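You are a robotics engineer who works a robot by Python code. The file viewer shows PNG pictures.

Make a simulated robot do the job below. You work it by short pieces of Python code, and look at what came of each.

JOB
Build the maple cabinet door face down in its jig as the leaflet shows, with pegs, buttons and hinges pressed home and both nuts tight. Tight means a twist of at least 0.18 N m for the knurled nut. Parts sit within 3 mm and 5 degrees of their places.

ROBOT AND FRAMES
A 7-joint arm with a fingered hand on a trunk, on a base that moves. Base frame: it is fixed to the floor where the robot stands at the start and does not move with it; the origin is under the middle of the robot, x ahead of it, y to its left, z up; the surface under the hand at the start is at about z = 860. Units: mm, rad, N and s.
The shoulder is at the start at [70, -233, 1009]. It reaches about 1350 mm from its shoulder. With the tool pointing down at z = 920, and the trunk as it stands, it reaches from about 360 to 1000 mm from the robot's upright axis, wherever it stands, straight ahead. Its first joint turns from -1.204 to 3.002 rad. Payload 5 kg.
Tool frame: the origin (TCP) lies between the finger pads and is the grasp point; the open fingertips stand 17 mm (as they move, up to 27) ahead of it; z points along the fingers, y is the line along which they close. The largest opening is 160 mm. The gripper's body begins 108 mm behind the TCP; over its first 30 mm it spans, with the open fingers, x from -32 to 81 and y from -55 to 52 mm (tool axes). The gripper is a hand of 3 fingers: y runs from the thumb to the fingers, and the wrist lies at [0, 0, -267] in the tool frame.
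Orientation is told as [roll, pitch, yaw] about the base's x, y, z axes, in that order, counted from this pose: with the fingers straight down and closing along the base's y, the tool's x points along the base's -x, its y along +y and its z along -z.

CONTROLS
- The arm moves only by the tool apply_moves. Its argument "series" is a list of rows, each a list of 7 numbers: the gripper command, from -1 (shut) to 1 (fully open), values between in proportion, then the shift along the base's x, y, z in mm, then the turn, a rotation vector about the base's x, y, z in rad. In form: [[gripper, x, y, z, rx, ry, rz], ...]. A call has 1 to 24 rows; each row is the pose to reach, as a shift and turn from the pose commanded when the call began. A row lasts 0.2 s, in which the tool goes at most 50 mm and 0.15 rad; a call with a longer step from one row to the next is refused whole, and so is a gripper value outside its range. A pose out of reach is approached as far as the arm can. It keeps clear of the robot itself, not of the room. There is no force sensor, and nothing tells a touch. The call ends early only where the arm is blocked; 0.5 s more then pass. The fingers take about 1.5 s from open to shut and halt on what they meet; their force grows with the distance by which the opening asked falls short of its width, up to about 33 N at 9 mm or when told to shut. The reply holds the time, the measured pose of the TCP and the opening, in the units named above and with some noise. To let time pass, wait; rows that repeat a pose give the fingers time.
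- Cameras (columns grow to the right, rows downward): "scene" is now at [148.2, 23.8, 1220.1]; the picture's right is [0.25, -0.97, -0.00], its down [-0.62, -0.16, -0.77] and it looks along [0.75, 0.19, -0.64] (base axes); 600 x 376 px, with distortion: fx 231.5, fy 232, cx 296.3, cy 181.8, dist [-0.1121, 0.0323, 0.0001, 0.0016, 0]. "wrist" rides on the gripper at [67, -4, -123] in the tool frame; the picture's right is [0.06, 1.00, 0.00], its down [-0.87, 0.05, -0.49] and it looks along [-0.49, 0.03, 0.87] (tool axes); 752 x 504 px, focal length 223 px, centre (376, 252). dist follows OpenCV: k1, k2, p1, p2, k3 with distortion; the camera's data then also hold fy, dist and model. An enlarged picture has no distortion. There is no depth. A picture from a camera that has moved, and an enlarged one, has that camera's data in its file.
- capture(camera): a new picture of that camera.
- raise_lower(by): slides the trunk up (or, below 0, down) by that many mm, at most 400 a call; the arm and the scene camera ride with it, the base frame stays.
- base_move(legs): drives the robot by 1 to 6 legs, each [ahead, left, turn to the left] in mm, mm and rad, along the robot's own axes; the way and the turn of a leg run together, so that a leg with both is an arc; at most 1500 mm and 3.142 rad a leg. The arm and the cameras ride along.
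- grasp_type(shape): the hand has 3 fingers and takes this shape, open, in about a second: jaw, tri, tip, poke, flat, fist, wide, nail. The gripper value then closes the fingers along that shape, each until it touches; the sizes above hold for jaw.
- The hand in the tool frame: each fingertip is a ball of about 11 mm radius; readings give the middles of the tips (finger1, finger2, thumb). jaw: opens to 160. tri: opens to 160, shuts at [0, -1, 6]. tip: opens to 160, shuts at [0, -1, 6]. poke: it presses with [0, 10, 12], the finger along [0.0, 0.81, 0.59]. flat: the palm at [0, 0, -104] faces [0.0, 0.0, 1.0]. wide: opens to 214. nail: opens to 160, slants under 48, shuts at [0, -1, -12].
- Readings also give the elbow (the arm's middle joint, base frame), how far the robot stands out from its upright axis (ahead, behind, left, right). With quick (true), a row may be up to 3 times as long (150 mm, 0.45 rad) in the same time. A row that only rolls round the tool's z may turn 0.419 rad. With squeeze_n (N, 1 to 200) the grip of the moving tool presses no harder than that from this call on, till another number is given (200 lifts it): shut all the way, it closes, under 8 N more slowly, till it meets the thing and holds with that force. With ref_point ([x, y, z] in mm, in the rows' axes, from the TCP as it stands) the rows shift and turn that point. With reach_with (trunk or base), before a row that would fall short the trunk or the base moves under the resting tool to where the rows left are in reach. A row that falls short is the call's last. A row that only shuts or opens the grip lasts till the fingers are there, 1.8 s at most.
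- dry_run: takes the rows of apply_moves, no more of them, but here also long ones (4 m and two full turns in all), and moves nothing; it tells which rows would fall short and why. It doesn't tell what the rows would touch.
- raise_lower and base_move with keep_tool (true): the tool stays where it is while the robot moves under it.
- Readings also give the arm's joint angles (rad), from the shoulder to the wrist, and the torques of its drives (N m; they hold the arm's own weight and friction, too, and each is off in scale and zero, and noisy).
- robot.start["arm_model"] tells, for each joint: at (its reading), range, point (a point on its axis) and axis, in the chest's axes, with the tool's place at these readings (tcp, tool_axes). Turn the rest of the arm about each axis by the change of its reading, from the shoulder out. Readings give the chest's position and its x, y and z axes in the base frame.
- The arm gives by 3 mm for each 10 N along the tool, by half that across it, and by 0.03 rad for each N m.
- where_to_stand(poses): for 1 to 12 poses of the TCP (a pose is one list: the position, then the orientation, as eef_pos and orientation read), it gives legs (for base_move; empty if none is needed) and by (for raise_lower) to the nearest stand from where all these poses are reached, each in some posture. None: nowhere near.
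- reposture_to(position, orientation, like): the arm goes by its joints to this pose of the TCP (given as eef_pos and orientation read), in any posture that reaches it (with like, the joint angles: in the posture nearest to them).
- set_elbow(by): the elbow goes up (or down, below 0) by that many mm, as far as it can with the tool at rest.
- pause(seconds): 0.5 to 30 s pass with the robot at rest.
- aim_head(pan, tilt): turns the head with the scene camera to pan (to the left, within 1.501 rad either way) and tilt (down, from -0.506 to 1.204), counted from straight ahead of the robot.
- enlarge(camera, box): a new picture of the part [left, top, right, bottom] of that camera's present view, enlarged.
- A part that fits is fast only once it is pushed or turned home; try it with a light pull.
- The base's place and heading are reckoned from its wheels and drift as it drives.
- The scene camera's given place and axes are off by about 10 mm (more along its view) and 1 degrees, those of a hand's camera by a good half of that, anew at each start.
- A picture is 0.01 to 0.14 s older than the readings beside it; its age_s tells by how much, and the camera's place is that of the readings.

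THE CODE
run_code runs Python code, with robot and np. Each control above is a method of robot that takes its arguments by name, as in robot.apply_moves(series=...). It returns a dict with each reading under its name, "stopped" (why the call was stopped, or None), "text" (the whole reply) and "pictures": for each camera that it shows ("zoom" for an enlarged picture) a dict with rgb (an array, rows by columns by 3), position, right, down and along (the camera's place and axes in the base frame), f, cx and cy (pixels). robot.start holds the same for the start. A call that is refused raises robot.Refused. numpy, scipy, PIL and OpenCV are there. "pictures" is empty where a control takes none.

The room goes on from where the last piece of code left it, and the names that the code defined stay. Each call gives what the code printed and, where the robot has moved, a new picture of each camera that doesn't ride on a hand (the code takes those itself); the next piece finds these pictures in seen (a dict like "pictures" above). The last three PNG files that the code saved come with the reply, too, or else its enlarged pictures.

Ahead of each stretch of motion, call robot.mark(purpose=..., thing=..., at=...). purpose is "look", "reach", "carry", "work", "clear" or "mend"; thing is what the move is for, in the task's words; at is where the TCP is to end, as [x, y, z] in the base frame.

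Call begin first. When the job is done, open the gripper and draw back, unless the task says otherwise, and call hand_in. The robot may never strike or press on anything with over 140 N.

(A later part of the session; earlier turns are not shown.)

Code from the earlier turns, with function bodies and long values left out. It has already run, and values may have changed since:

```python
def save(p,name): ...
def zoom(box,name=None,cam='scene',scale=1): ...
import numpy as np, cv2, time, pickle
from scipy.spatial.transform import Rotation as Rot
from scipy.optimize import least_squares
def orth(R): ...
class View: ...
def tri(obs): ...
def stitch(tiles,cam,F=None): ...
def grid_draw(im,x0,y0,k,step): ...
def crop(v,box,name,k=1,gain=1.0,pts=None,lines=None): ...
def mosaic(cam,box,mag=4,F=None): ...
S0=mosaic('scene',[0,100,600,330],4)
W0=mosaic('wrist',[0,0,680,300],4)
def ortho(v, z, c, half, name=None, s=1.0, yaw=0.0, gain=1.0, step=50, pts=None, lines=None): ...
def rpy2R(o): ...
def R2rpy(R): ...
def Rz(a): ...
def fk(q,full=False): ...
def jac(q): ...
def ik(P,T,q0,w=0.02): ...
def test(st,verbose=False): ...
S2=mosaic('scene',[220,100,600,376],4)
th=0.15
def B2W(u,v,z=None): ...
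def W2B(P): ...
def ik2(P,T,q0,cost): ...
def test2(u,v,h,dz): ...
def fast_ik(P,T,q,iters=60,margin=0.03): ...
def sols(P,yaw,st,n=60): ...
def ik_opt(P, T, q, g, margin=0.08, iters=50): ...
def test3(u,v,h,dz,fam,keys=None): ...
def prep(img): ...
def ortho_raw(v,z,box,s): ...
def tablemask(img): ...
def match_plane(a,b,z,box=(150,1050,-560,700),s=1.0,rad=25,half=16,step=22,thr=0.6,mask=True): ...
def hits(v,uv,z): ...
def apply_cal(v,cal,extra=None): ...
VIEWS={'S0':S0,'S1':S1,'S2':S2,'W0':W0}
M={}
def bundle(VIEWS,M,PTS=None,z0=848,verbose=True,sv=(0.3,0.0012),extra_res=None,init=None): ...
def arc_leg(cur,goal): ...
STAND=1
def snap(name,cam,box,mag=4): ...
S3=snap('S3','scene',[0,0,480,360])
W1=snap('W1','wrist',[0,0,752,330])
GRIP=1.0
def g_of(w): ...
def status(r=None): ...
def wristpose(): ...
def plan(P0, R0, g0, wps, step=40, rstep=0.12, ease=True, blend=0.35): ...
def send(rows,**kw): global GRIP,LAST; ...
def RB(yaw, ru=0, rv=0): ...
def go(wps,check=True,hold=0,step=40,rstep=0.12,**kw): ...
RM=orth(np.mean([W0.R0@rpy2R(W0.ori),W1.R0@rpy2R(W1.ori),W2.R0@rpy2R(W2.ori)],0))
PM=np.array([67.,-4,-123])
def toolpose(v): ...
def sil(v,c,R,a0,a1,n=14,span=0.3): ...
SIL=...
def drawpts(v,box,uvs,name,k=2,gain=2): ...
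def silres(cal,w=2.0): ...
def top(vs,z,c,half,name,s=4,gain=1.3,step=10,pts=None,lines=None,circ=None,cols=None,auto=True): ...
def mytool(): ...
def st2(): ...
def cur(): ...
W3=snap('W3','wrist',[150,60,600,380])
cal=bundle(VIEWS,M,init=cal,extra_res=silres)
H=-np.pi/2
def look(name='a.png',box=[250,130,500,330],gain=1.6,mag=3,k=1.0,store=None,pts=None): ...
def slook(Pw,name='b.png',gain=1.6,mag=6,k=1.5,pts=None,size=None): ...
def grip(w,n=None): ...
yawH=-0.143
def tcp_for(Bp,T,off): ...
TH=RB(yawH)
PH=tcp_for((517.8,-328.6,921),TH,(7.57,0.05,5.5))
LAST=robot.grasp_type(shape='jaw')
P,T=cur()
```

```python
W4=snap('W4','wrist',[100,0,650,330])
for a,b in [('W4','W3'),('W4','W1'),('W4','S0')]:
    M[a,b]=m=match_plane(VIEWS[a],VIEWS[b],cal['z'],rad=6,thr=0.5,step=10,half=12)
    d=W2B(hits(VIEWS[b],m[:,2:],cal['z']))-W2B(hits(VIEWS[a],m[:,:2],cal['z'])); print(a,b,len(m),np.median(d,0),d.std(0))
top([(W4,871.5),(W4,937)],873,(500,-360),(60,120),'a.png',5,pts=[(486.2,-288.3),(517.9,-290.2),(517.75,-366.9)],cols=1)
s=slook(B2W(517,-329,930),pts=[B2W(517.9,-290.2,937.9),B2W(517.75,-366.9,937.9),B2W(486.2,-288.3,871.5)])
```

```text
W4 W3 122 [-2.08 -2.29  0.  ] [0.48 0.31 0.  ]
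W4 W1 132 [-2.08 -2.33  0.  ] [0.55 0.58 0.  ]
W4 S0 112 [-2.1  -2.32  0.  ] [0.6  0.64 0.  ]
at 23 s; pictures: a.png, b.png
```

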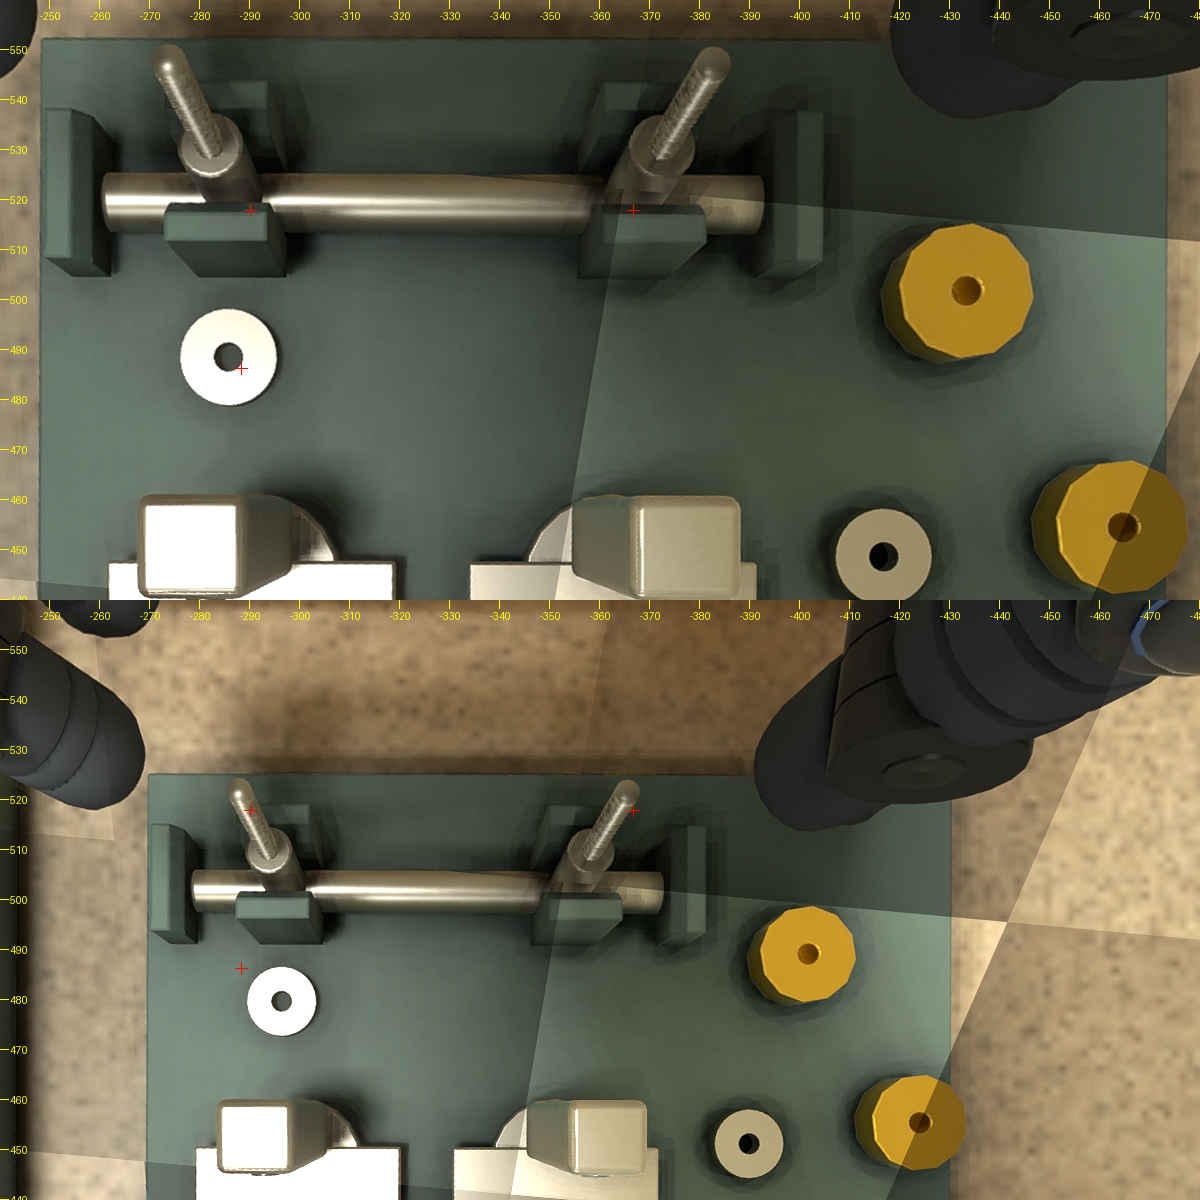

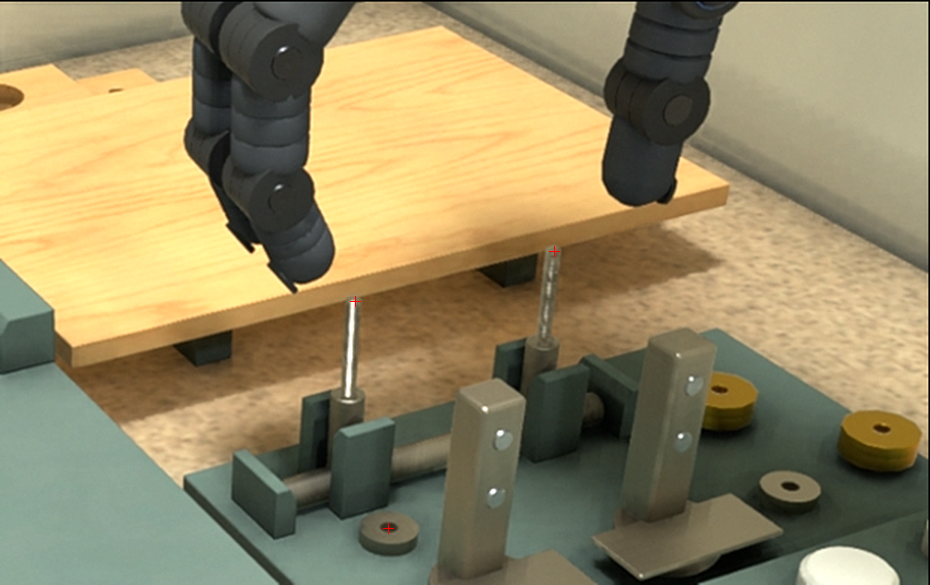

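```python
def toolpose(v,c=None):
    m=(c or cal)['wrist']; R0=Rot.from_rotvec(m[3:]).as_matrix().T@v.R; p0=v.pos-R0.T@m[:3]
    T=R0.T@RM; return p0-T@PM,T
def silres(cal,w=2.0):
    r=[]
    for n,wn,i,uv in SIL:
        v=VIEWS[n]; wv=VIEWS[wn]; P,T=toolpose(wv,cal); X=P+T@wv.tips[i]
        d=np.c_[(uv[:,0]-v.cx)/v.f,(uv[:,1]-v.cy)/v.f,np.ones(len(uv))]@v.R; d/=np.linalg.norm(d,axis=1)[:,None]
        r.append((np.linalg.norm(np.cross(X-v.pos,d),axis=1)-(12 if i==2 else 11))*w*np.sqrt(3/len(uv))*(0.4 if wn=='W2' else 1))
    return np.concatenate(r)
cal=bundle(VIEWS,M,init=cal,extra_res=silres,sv=(0.9,0.002))
for n in ('W0','W1','W2','W3','W4'):
    v=VIEWS[n]; P,T=toolpose(v); print(n,W2B(P),W2B(v.tcp),R2rpy(T).round(4)*1000,v.ori*1000)
P,T=toolpose(W4)
crop(W4,[0,400,W4.img.shape[1],W4.img.shape[0]],'a.png',0.65,gain=1.6,pts=[P+T@t for t in W4.tips])
```

```text
scene [ 15.72 -10.17 -12.36   3.82   8.   -13.76] +- [0.66 0.73 0.75 0.91 1.33 1.18]
wrist [ -1.66   1.88  -8.57  -8.98   2.83 -11.15] +- [0.29 0.28 0.53 1.07 1.05 1.41]
z 859.196278398809 0.8737501226478773 stands [-1.07  2.13  2.51]
('S0', 'W0') 148 med err 0.11; ('S0', 'S1') 60 med err 0.21; ('S0', 'S2') 150 med err 0.15; ('S2', 'W0') 124 med err 0.11; ('S1', 'W0') 40 med err 0.18; ('S3', 'W1') 165 med err 0.11; ('S3', 'S0') 187 med err 0.17; ('W1', 'W0') 171 med err 0.05; ('W1', 'S0') 171 med err 0.11; ('S3', 'S2') 132 med err 0.13; ('W2', 'W1') 119 med err 0.06; ('W2', 'S3') 124 med err 0.10; ('W2', 'W0') 141 med err 0.07; ('W3', 'W1') 163 med err 0.08; ('W3', 'S0') 145 med err 0.13; ('W3', 'W0') 59 med err 0.10; ('S5', 'S3') 115 med err 0.10; ('W4', 'W3') 122 med err 0.11; ('W4', 'W1') 132 med err 0.15; ('W4', 'S0') 112 med err 0.15; 
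S0 [-0.07 -0.28 -0.04  0.22  0.26 -0.1 ] S1 [0.19 0.35 0.01 0.45 0.02 0.16] S2 [ 0.04 -0.63 -0.51 -0.16  0.03 -0.52] W0 [-0.17  0.55 -0.08  0.79  0.27 -1.01] S3 [ 0.33 -0.22  0.08  0.03  0.42  0.17] W1 [ 0.41  0.66  0.11  0.28 -0.01 -0.06] W2 [-0.82  0.65 -0.24  0.3   0.23  0.97] S4 [ 0.1  -0.04  0.48 -0.38 -1.27  0.04] W3 [ 0.87  0.17  0.48  0.55 -1.11 -1.17] S5 [ 0.36  0.01  0.12 -0.03  0.33  0.21] W4 [-1.24 -1.24 -0.42 -0.87  0.97  0.5 ] 
W0 [ 675.16  138.93 1218.13] [ 675.14  138.26 1218.5 ] [0.8 1.4 2.2] [1. 2. 0.]
W1 [ 582.59   34.03 1218.27] [ 581.71   34.66 1217.4 ] [   1.     2.1 -347.5] [   0.    2. -347.]
W2 [ 538.2  -170.92 1112.05] [ 537.78 -170.38 1111.8 ] [   0.2    0.2 -952.3] [   0.   -1. -953.]
W3 [ 518.94 -327.71  966.59] [ 519.23 -326.56  967.1 ] [    2.3    -1.4 -1418.6] [    2.    -2. -1419.]
W4 [ 525.04 -328.08  967.64] [ 524.67 -327.38  968.1 ] [-0.4  3.5 10. ] [-3.  2. 11.]
at 23 s; pictures: a.png
```

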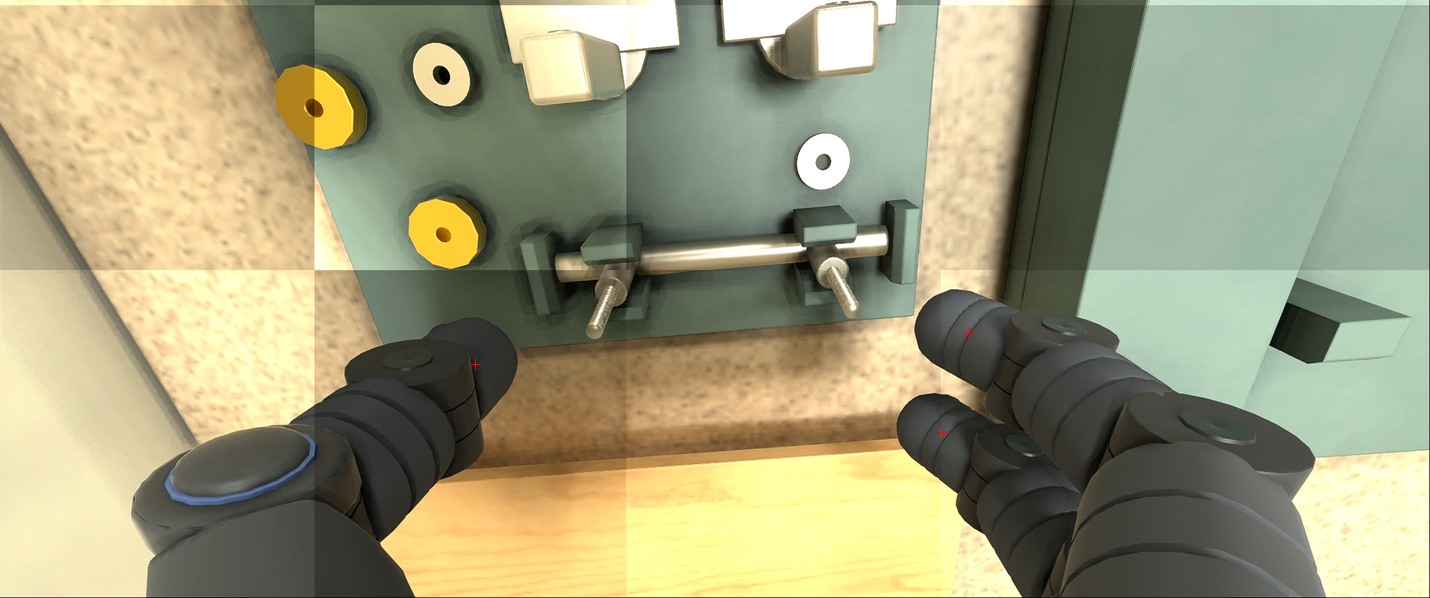

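```python
REFS=['W0','W1','W2','W3','W4','S0','S3']
ORT={}
MBOX=(150,1050,-560,700)
def ref_ortho(n):
    if n not in ORT:
        A=ortho_raw(VIEWS[n],cal['z'],MBOX,1.0); ORT[n]=(prep(A),tablemask(A))
    return ORT[n]
def map_matches(v,rad=7,half=13,step=12,thr=0.55,refs=None):
    z=cal['z']; A=ortho_raw(v,z,MBOX,1.0); gA=prep(A); mA=cv2.blur(tablemask(A),(2*half+5,2*half+5)); m=half+rad; out=[]
    R_=[(ref_ortho(n)[0],cv2.blur(ref_ortho(n)[1],(2*half+5,2*half+5))) for n in (refs or REFS)]
    H,W=gA.shape
    for i in range(m,H-m,step):
        for j in range(m,W-m,step):
            if mA[i,j]<0.97: continue
            if np.hypot(MBOX[0]+i-v.pos[0],MBOX[2]+j-v.pos[1])>2.2*(v.pos[2]-z): continue
            t=gA[i-half:i+half+1,j-half:j+half+1]
            if t.std()<0.008: continue
            best=None
            for gB,mB in R_:
                if mB[i,j]<0.9: continue
                r=cv2.matchTemplate(gB[i-m:i+m+1,j-m:j+m+1],t,cv2.TM_CCOEFF_NORMED); k=np.unravel_index(r.argmax(),r.shape)
                if r[k]<thr or min(k)==0 or max(k)==2*rad: continue
                if best is None or r[k]>best[0]: best=(r[k],r,k)
            if best is None: continue
            _,r,k=best; sub=lambda l,c,h:0.5*(l-h)/(l-2*c+h)
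            di=k[0]-rad+sub(r[k[0]-1,k[1]],r[k],r[k[0]+1,k[1]]); dj=k[1]-rad+sub(r[k[0],k[1]-1],r[k],r[k[0],k[1]+1])
            Pa=np.array([MBOX[0]+i,MBOX[2]+j,z]); out.append([*v.proj(Pa),Pa[0]+di,Pa[1]+dj])
    return np.array(out).reshape(-1,4)
def localize(v,sp=1.2,sr=0.003,rad=7,verbose=True,mm=None):
    apply_cal(v,cal); m=map_matches(v,rad=rad) if mm is None else mm; z=cal['z']; v.mm=m
    def f(x):
        apply_cal(v,cal,x*[1,1,1,1e-3,1e-3,1e-3]); d=((hits(v,m[:,:2],z)[:,:2]-m[:,2:])/0.25).ravel()*min(1,np.sqrt(60/max(1,len(m))))
        return np.concatenate([np.sign(d)*np.sqrt(2*np.log1p(d*d/2)),x[:3]/sp,x[3:]/(sr*1e3)])
    x0=np.zeros(6)
    if len(m)>3: x0[:2]=np.median(m[:,2:]-hits(v,m[:,:2],z)[:,:2],0)
    r=least_squares(f,x0); f(r.x); v.extra=r.x*[1,1,1,1e-3,1e-3,1e-3]
    if verbose:
        e=np.linalg.norm(hits(v,m[:,:2],z)[:,:2]-m[:,2:],axis=1) if len(m) else [0]
        sd=np.sqrt(np.diag(np.linalg.inv(r.jac.T@r.jac)))
        print('   loc n=%d med %.2f'%(len(m),np.median(e)),'adj',r.x,'sd',sd)
    return v
EST=None
def here(mag=2):
    global EST,V
    V=mosaic('wrist',[0,0,752,440],mag); V.stand=STAND; V.tips=np.array(LAST['fingertips']); localize(V)
    P,T=toolpose(V); EST=(LAST['clock'],P,T,V); o=R2rpy(T)
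    print('   HERE B',W2B(P),'tilt',(o[:2]*1000).round(1),'yaw-th %.4f'%(o[2]-th)); return P,T
def cur():
    if EST is not None and EST[0]==LAST['clock']: return EST[1].copy(),EST[2].copy()
    P,T=mytool(); st=cal['stand'].get(STAND); Pr=np.array(LAST['eef_pos']); Tr=rpy2R(LAST['orientation'])
    if st is not None:
        Q=Rz(st[2]); c=np.array([450,50,0.]); Pr=Q@(Pr-c)+c+[st[0],st[1],0]; Tr=Q@Tr
    return (P+Pr)/2,orth(T+Tr)
def adopt(v):
    if EST is not None and EST[0]==LAST['clock'] and v.cam=='wrist': v.pos=EST[3].pos.copy(); v.R=EST[3].R.copy()
    return v
def look(name='a.png',box=[250,130,500,330],gain=1.6,mag=3,k=1.0,pts=None,lines=None):
    v=mosaic('wrist',box,mag); v.stand=STAND; v.tips=np.array(LAST['fingertips']); apply_cal(v,cal); adopt(v)
    if name: crop(v,[0,0,v.img.shape[1],v.img.shape[0]],name,k,gain=gain,pts=pts,lines=lines)
    return v
t0=time.time(); here(); print(time.time()-t0)
top([(W4,935),(s,935),(W3,935)],935,(518,-328),(20,55),'a.png',10,pts=[(517.9,-290.2),(517.75,-366.9)],cols=1)
```

```text
loc n=334 med 0.14 adj [-1.25 -0.79 -0.37 -1.39  0.14  0.57] sd [0.06 0.13 0.07 0.18 0.19 0.15]
   HERE B [ 525.2  -327.71  967.75] tilt [-0.9  2.7] yaw-th -0.1399
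12.33544659614563
at 23 s; pictures: a.png
```

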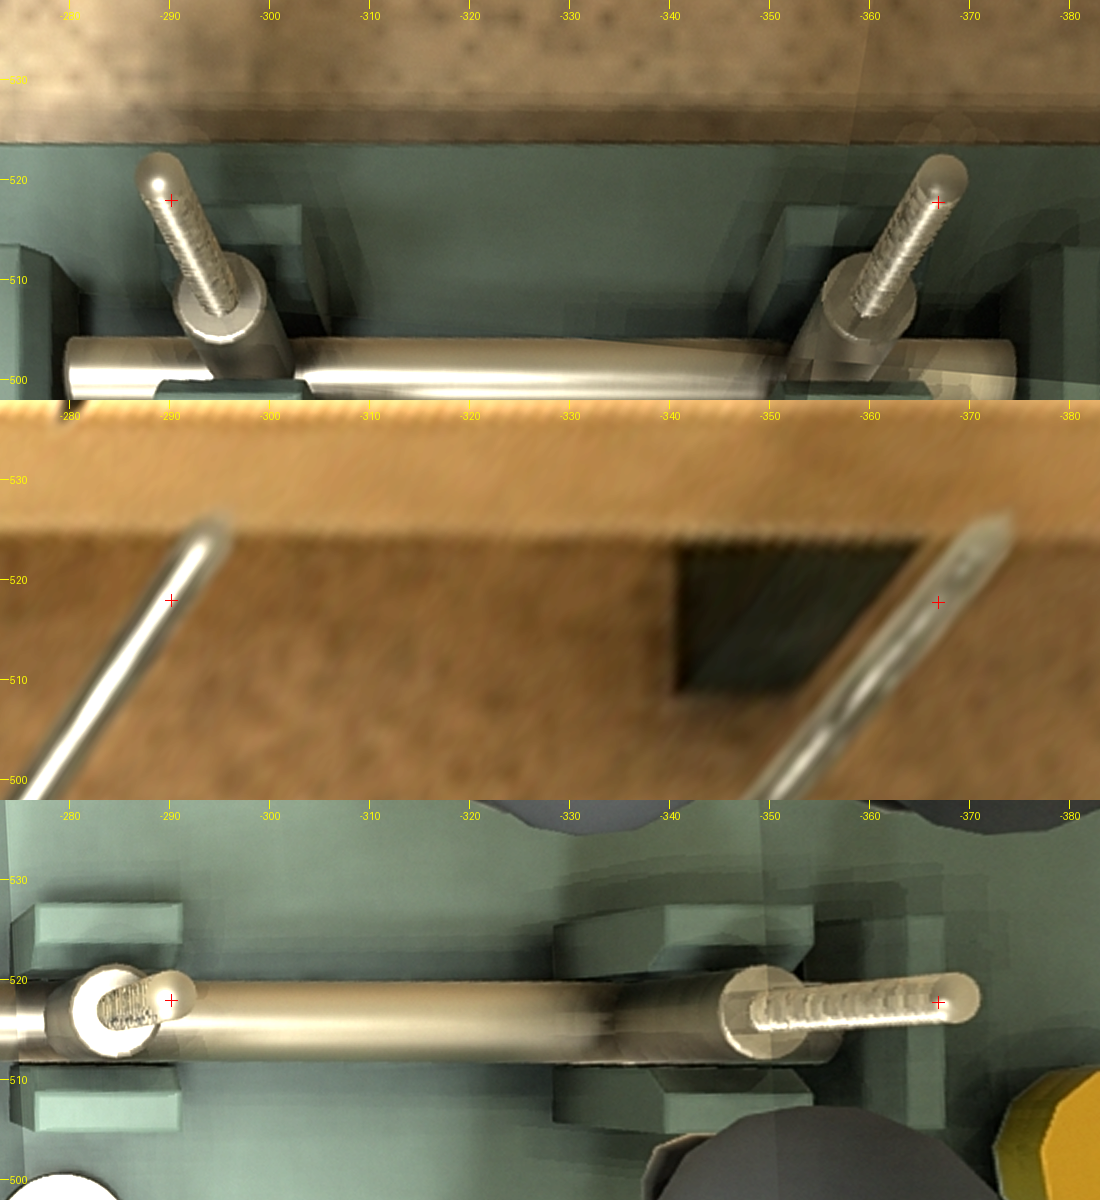

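```python
PH=tcp_for((518.3,-328.3,921),TH,(7.7,0.05,6))
robot.mark(purpose='reach',thing='door handle',at=[*map(float,PH)])
go([(PH,TH,g_of(96),15)])
send([[g_of(73),0,0,0,0,0,0]]*3,squeeze_n=18); status()
here()
P,T=cur()
v=look(box=[200,130,560,330],pts=[P+T@np.array(t) for t in LAST['fingertips']]); s=slook(B2W(517,-329,930))
```

```text
t 23.8 B [ 524.62 -329.7   927.1 ] rpy [-0.005, 0.004] yaw-th -0.139 w 96.8 q [ 2.4   0.36 -2.25  1.73 -1.14  0.69  0.89] elbowB [ 105. -436. 1385.] stop None
   tips [[15.0, 58.8, 6.3], [-14.6, 59.2, 5.5], [0.4, -59.9, 4.8]] tq [57.63, -2.36, 19.53, -11.54, 0.27, -0.23, 0.03] chest z 1008.0
t 25.7 B [ 524.45 -329.47  927.3 ] rpy [-0.003, 0.002] yaw-th -0.139 w 71.8 q [ 2.4   0.36 -2.25  1.73 -1.13  0.69  0.89] elbowB [ 105. -436. 1385.] stop None
   tips [[14.7, 49.9, 7.0], [-14.8, 41.1, 5.5], [-0.5, -49.4, 4.4]] tq [57.41, -2.76, 20.02, -12.14, 0.42, -0.21, 0.05] chest z 1008.0
   loc n=178 med 0.13 adj [-1.39  0.63  0.98 -0.94 -0.18  0.95] sd [0.13 0.16 0.09 0.24 0.57 0.2 ]
   HERE B [ 525.36 -329.54  927.23] tilt [-0.5  2.1] yaw-th -0.1393
at 26 s; pictures: scene, a.png, b.png
```

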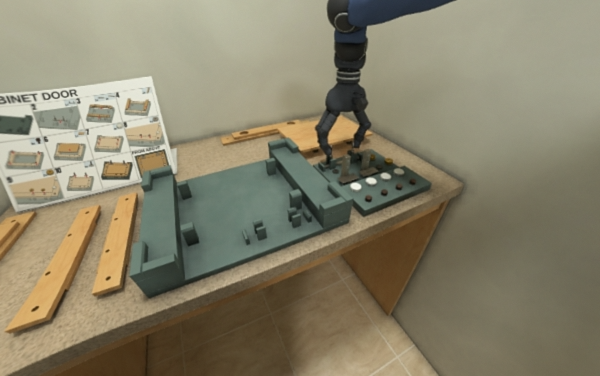

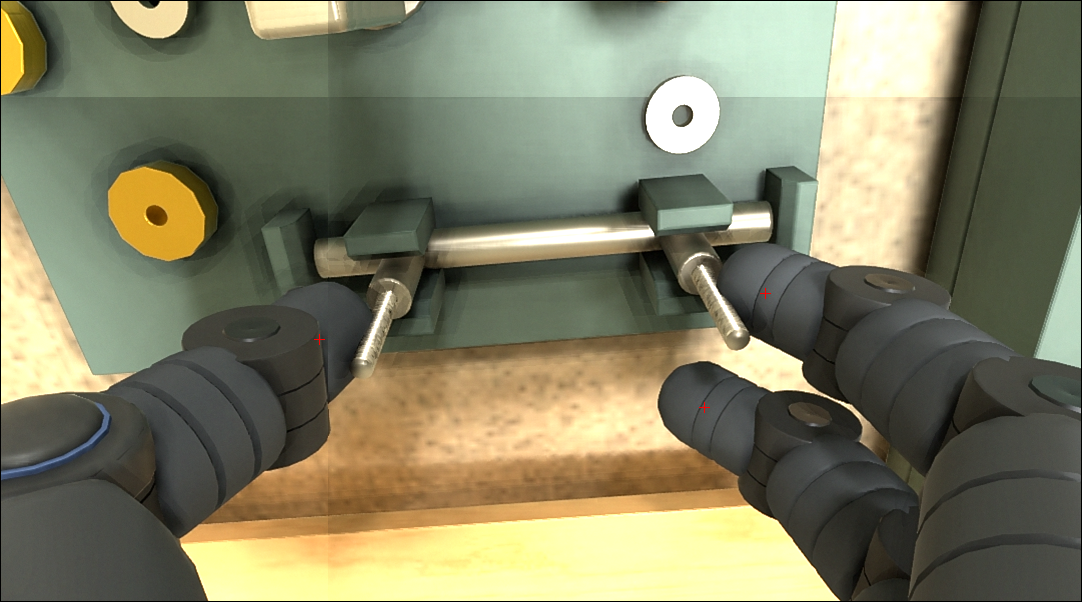

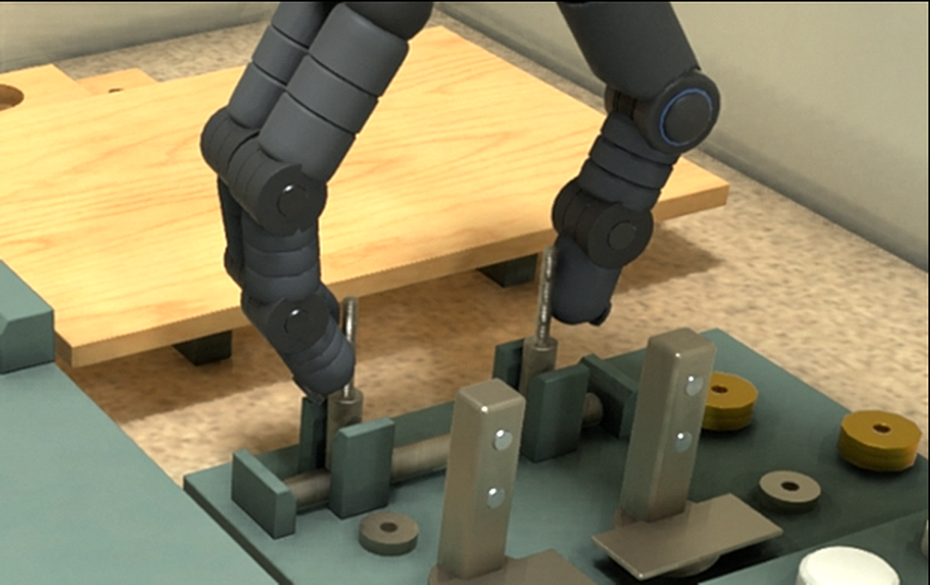

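```python
robot.mark(purpose='carry',thing='door handle',at=[*map(float,B2W(358,-55,937))])
P,T=cur()
go([(P+[0,0,12],T,GRIP,6),(P+[0,0,40],T,GRIP,14)])
here()
P,T=cur()
v=look(box=[200,130,560,330]); s=slook(B2W(517,-329,950))
```

```text
t 27.2 B [ 524.62 -331.02  966.7 ] rpy [-0.003, 0.002] yaw-th -0.139 w 73.9 q [ 2.44  0.35 -2.25  1.69 -1.17  0.75  0.85] elbowB [  93. -421. 1402.] stop None
   tips [[15.0, 49.2, 7.6], [-15.3, 44.5, 6.6], [0.7, -50.3, 4.2]] tq [58.07, -2.5, 19.21, -13.23, 0.24, -0.16, -0.03] chest z 1008.3
   loc n=323 med 0.15 adj [ 0.43  0.61  0.19  1.11  1.72 -0.72] sd [0.07 0.15 0.07 0.2  0.2  0.15]
   HERE B [ 525.32 -330.98  966.83] tilt [-1.1  2.3] yaw-th -0.1400
at 27 s; pictures: scene, a.png, b.png
```

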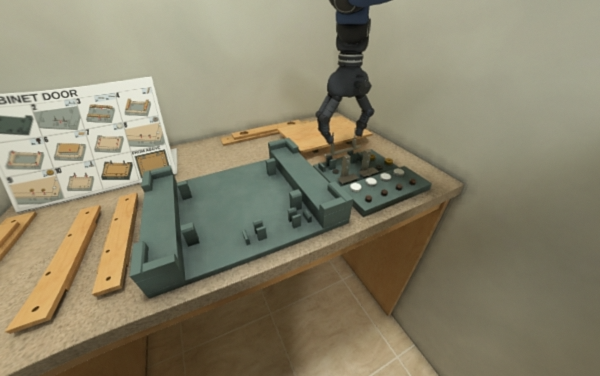

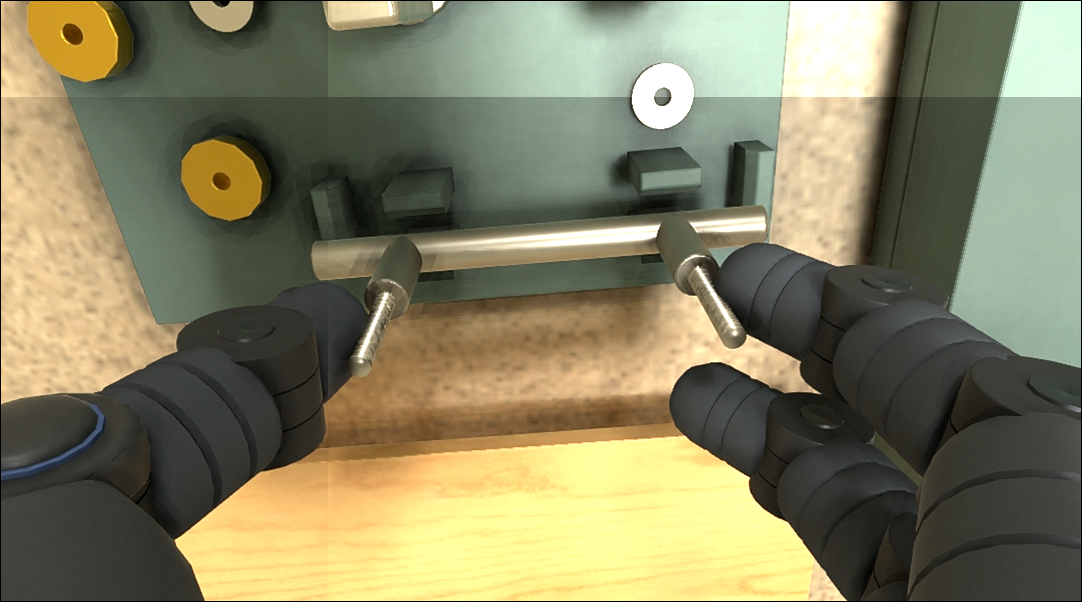

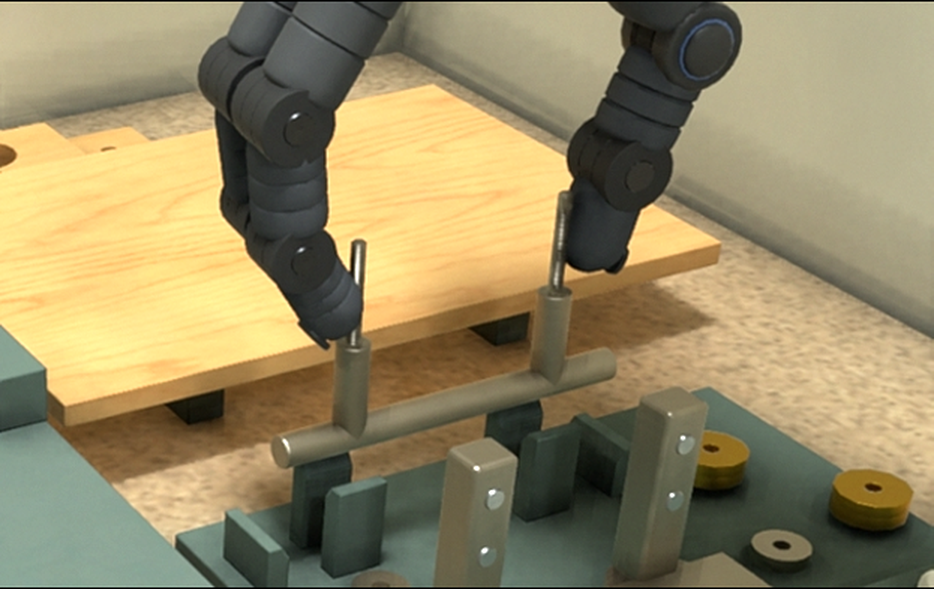

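```python
go([(B2W(525,-325,1015),TH,GRIP,25),(B2W(480,-240,1025),TH,GRIP),(B2W(365,-70,1015),TH,GRIP),(B2W(357.8,-55.7,975),TH,GRIP,20)],step=35)
here()
P,T=cur()
v=look(box=[200,100,560,330],mag=4,k=0.9); s=slook(B2W(350,-54,915))
```

```text
t 30.4 B [357.42 -53.51 975.4 ] rpy [0.0, 0.001] yaw-th -0.151 w 73.2 q [ 2.5   0.32 -1.83  2.17 -1.07  0.74  1.58] elbowB [  78. -386. 1437.] stop None
   tips [[15.0, 49.2, 7.6], [-15.3, 44.5, 6.6], [0.7, -50.3, 4.2]] tq [42.79, 2.61, 17.69, -13.11, 0.35, -0.17, -0.02] chest z 1007.5
   loc n=283 med 0.23 adj [-1.24 -0.46  0.03  1.44 -0.61 -0.77] sd [0.09 0.1  0.07 0.13 0.19 0.15]
   HERE B [358.15 -54.35 975.68] tilt [ 1.1 -0.7] yaw-th -0.1487
at 30 s; pictures: scene, a.png, b.png
```

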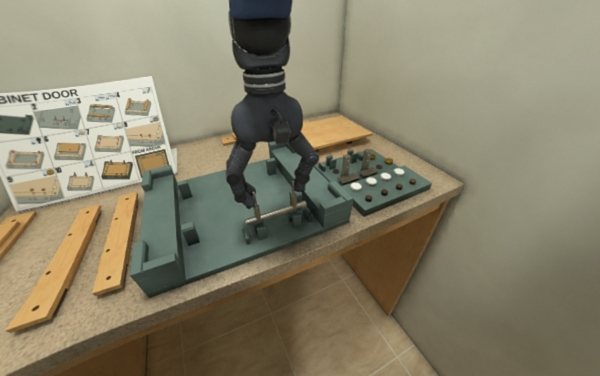

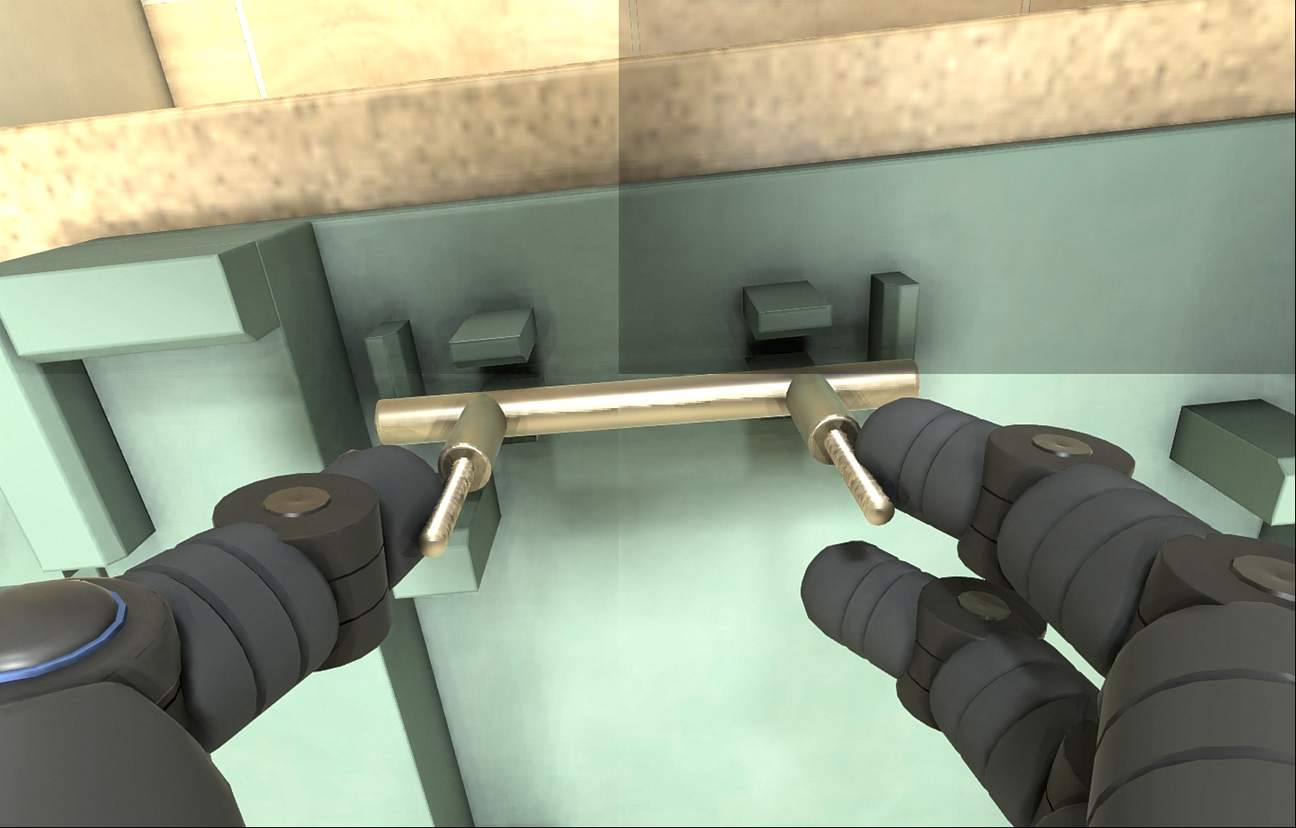

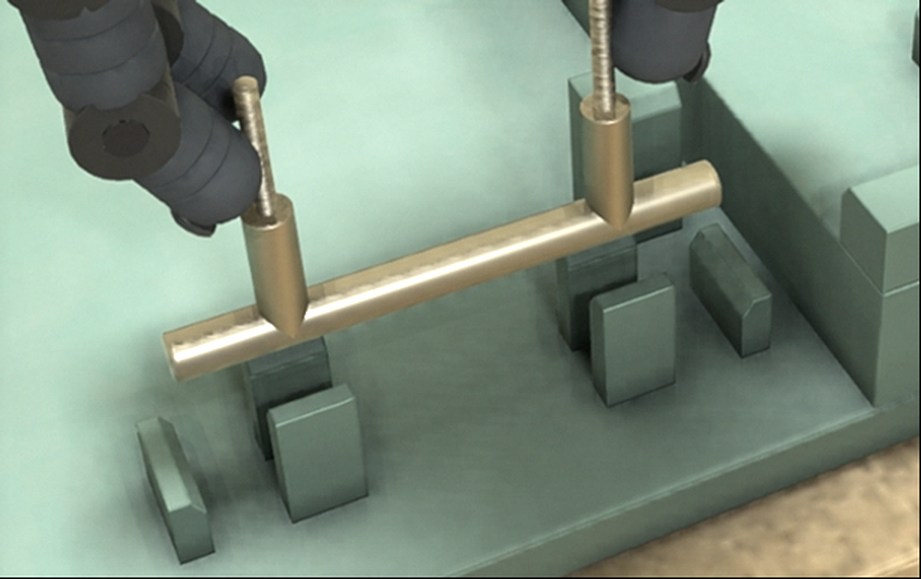

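```python
top([(v,921.5),(s,921.5),(v,907),(s,907),(v,877),(s,877)],0,(350,-54),(25,80),'a.png',4.5,cols=2,lines=[[(350,20),(350,-130)],[(330,-54),(370,-54)]])
```

```text
at 30 s; pictures: a.png
```

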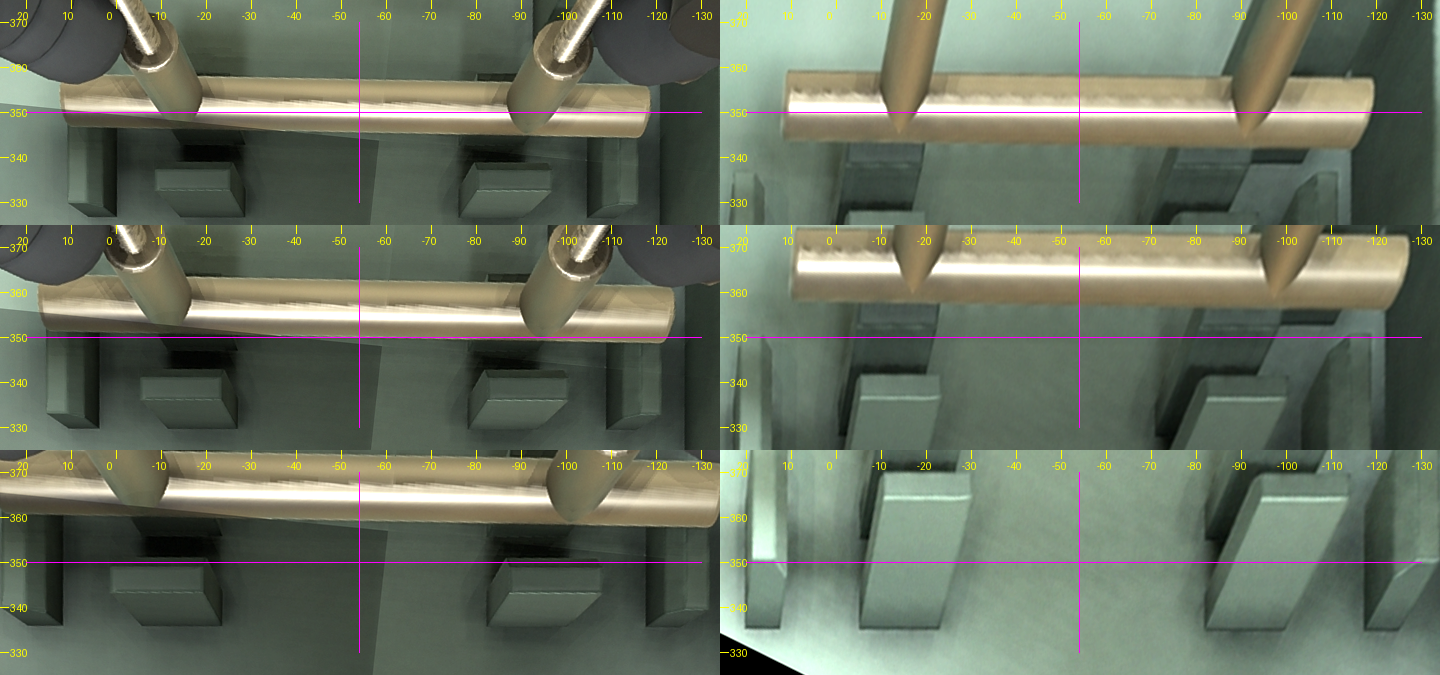

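```python
def shifted(P,T,du=0,dv=0,dz=0,dyaw=0,about=None):
    Q=Rz(dyaw); c=P if about is None else np.array(about)
    return Q@(P-c)+c+B2W(du,dv,dz),Q@T
P,T=cur(); c=B2W(351.2,-53.2,921)
P1,T1=shifted(P,T,-0.7,0.5,-6,0.018,c)
go([(P1,T1,GRIP,6),(P1+[0,0,-33.3],T1,GRIP,8)])
here()
v=look(box=[200,100,560,330],mag=4,k=0.9); s=slook(B2W(350,-54,905))
```

```text
t 32.2 B [357.21 -54.9  936.5 ] rpy [0.003, 0.001] yaw-th -0.127 w 72.9 q [ 2.45  0.31 -1.84  2.21 -1.05  0.67  1.59] elbowB [  97. -394. 1423.] stop None
   tips [[14.9, 48.2, 5.8], [-14.6, 43.1, 5.5], [0.2, -48.6, 4.4]] tq [44.01, 2.71, 18.47, -12.03, 0.3, -0.17, -0.01] chest z 1008.0
   loc n=93 med 0.77 adj [-1.04  0.8   0.37  1.65 -1.06  0.18] sd [0.09 0.13 0.05 0.33 0.23 0.2 ]
   HERE B [356.51 -54.05 937.06] tilt [4.5 0.5] yaw-th -0.1282
at 32 s; pictures: scene, a.png, b.png
```

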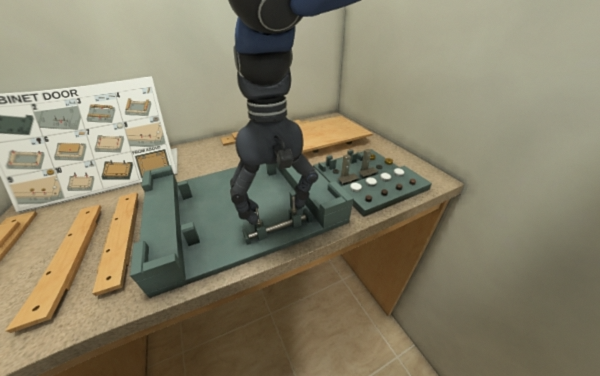

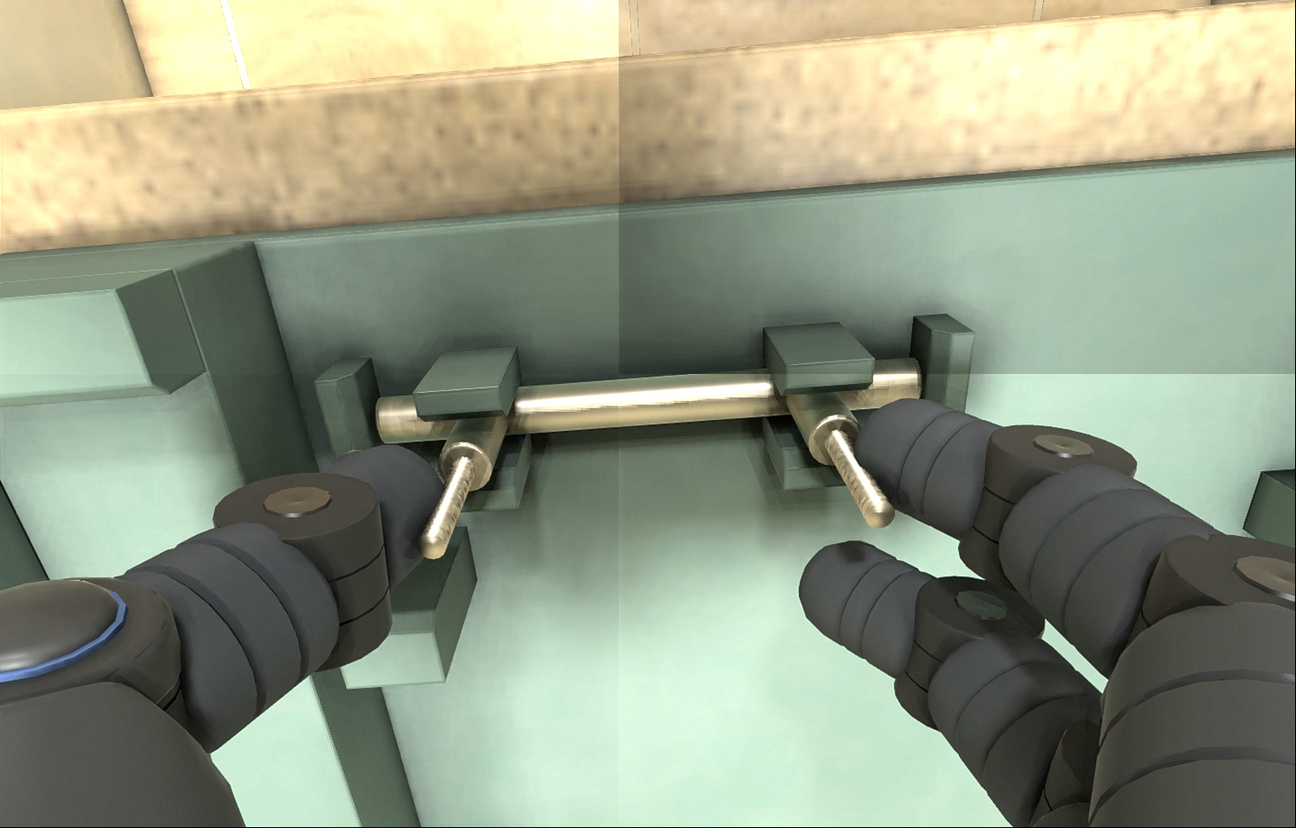

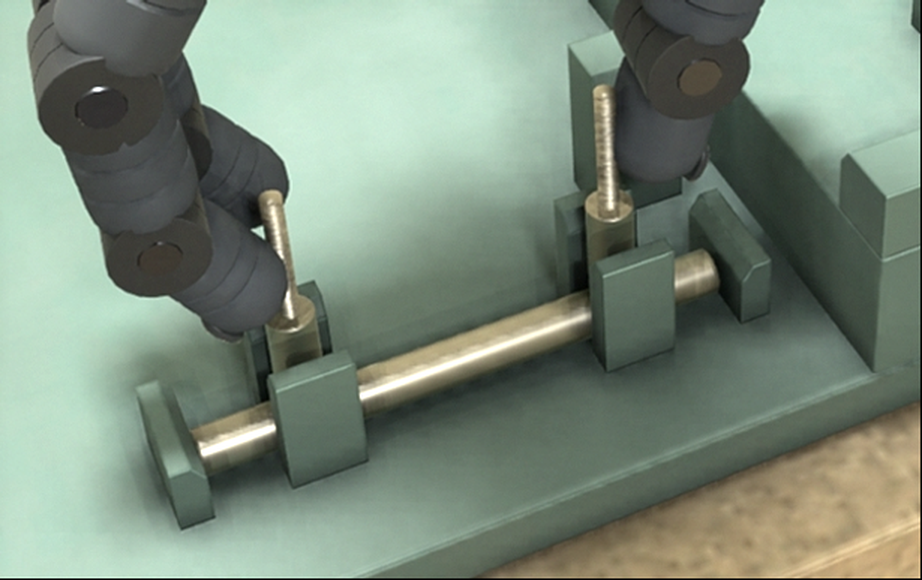

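```python
W5=V
top([(W1,869),(W1,879),(S0,869),(S0,879)],0,(875,-212),(75,215),'a.png',3,cols=1,step=20)
top([(W1,879),(W0,879),(S2,879),(S2,869)],0,(510,545),(215,70),'b.png',2.5,cols=4,step=20)
top([(W1,879),(S2,879),(S3,879)],0,(490,325),(170,100),'c.png',2.5,cols=3,step=20)
```

```text
at 32 s; pictures: a.png, b.png, c.png
```

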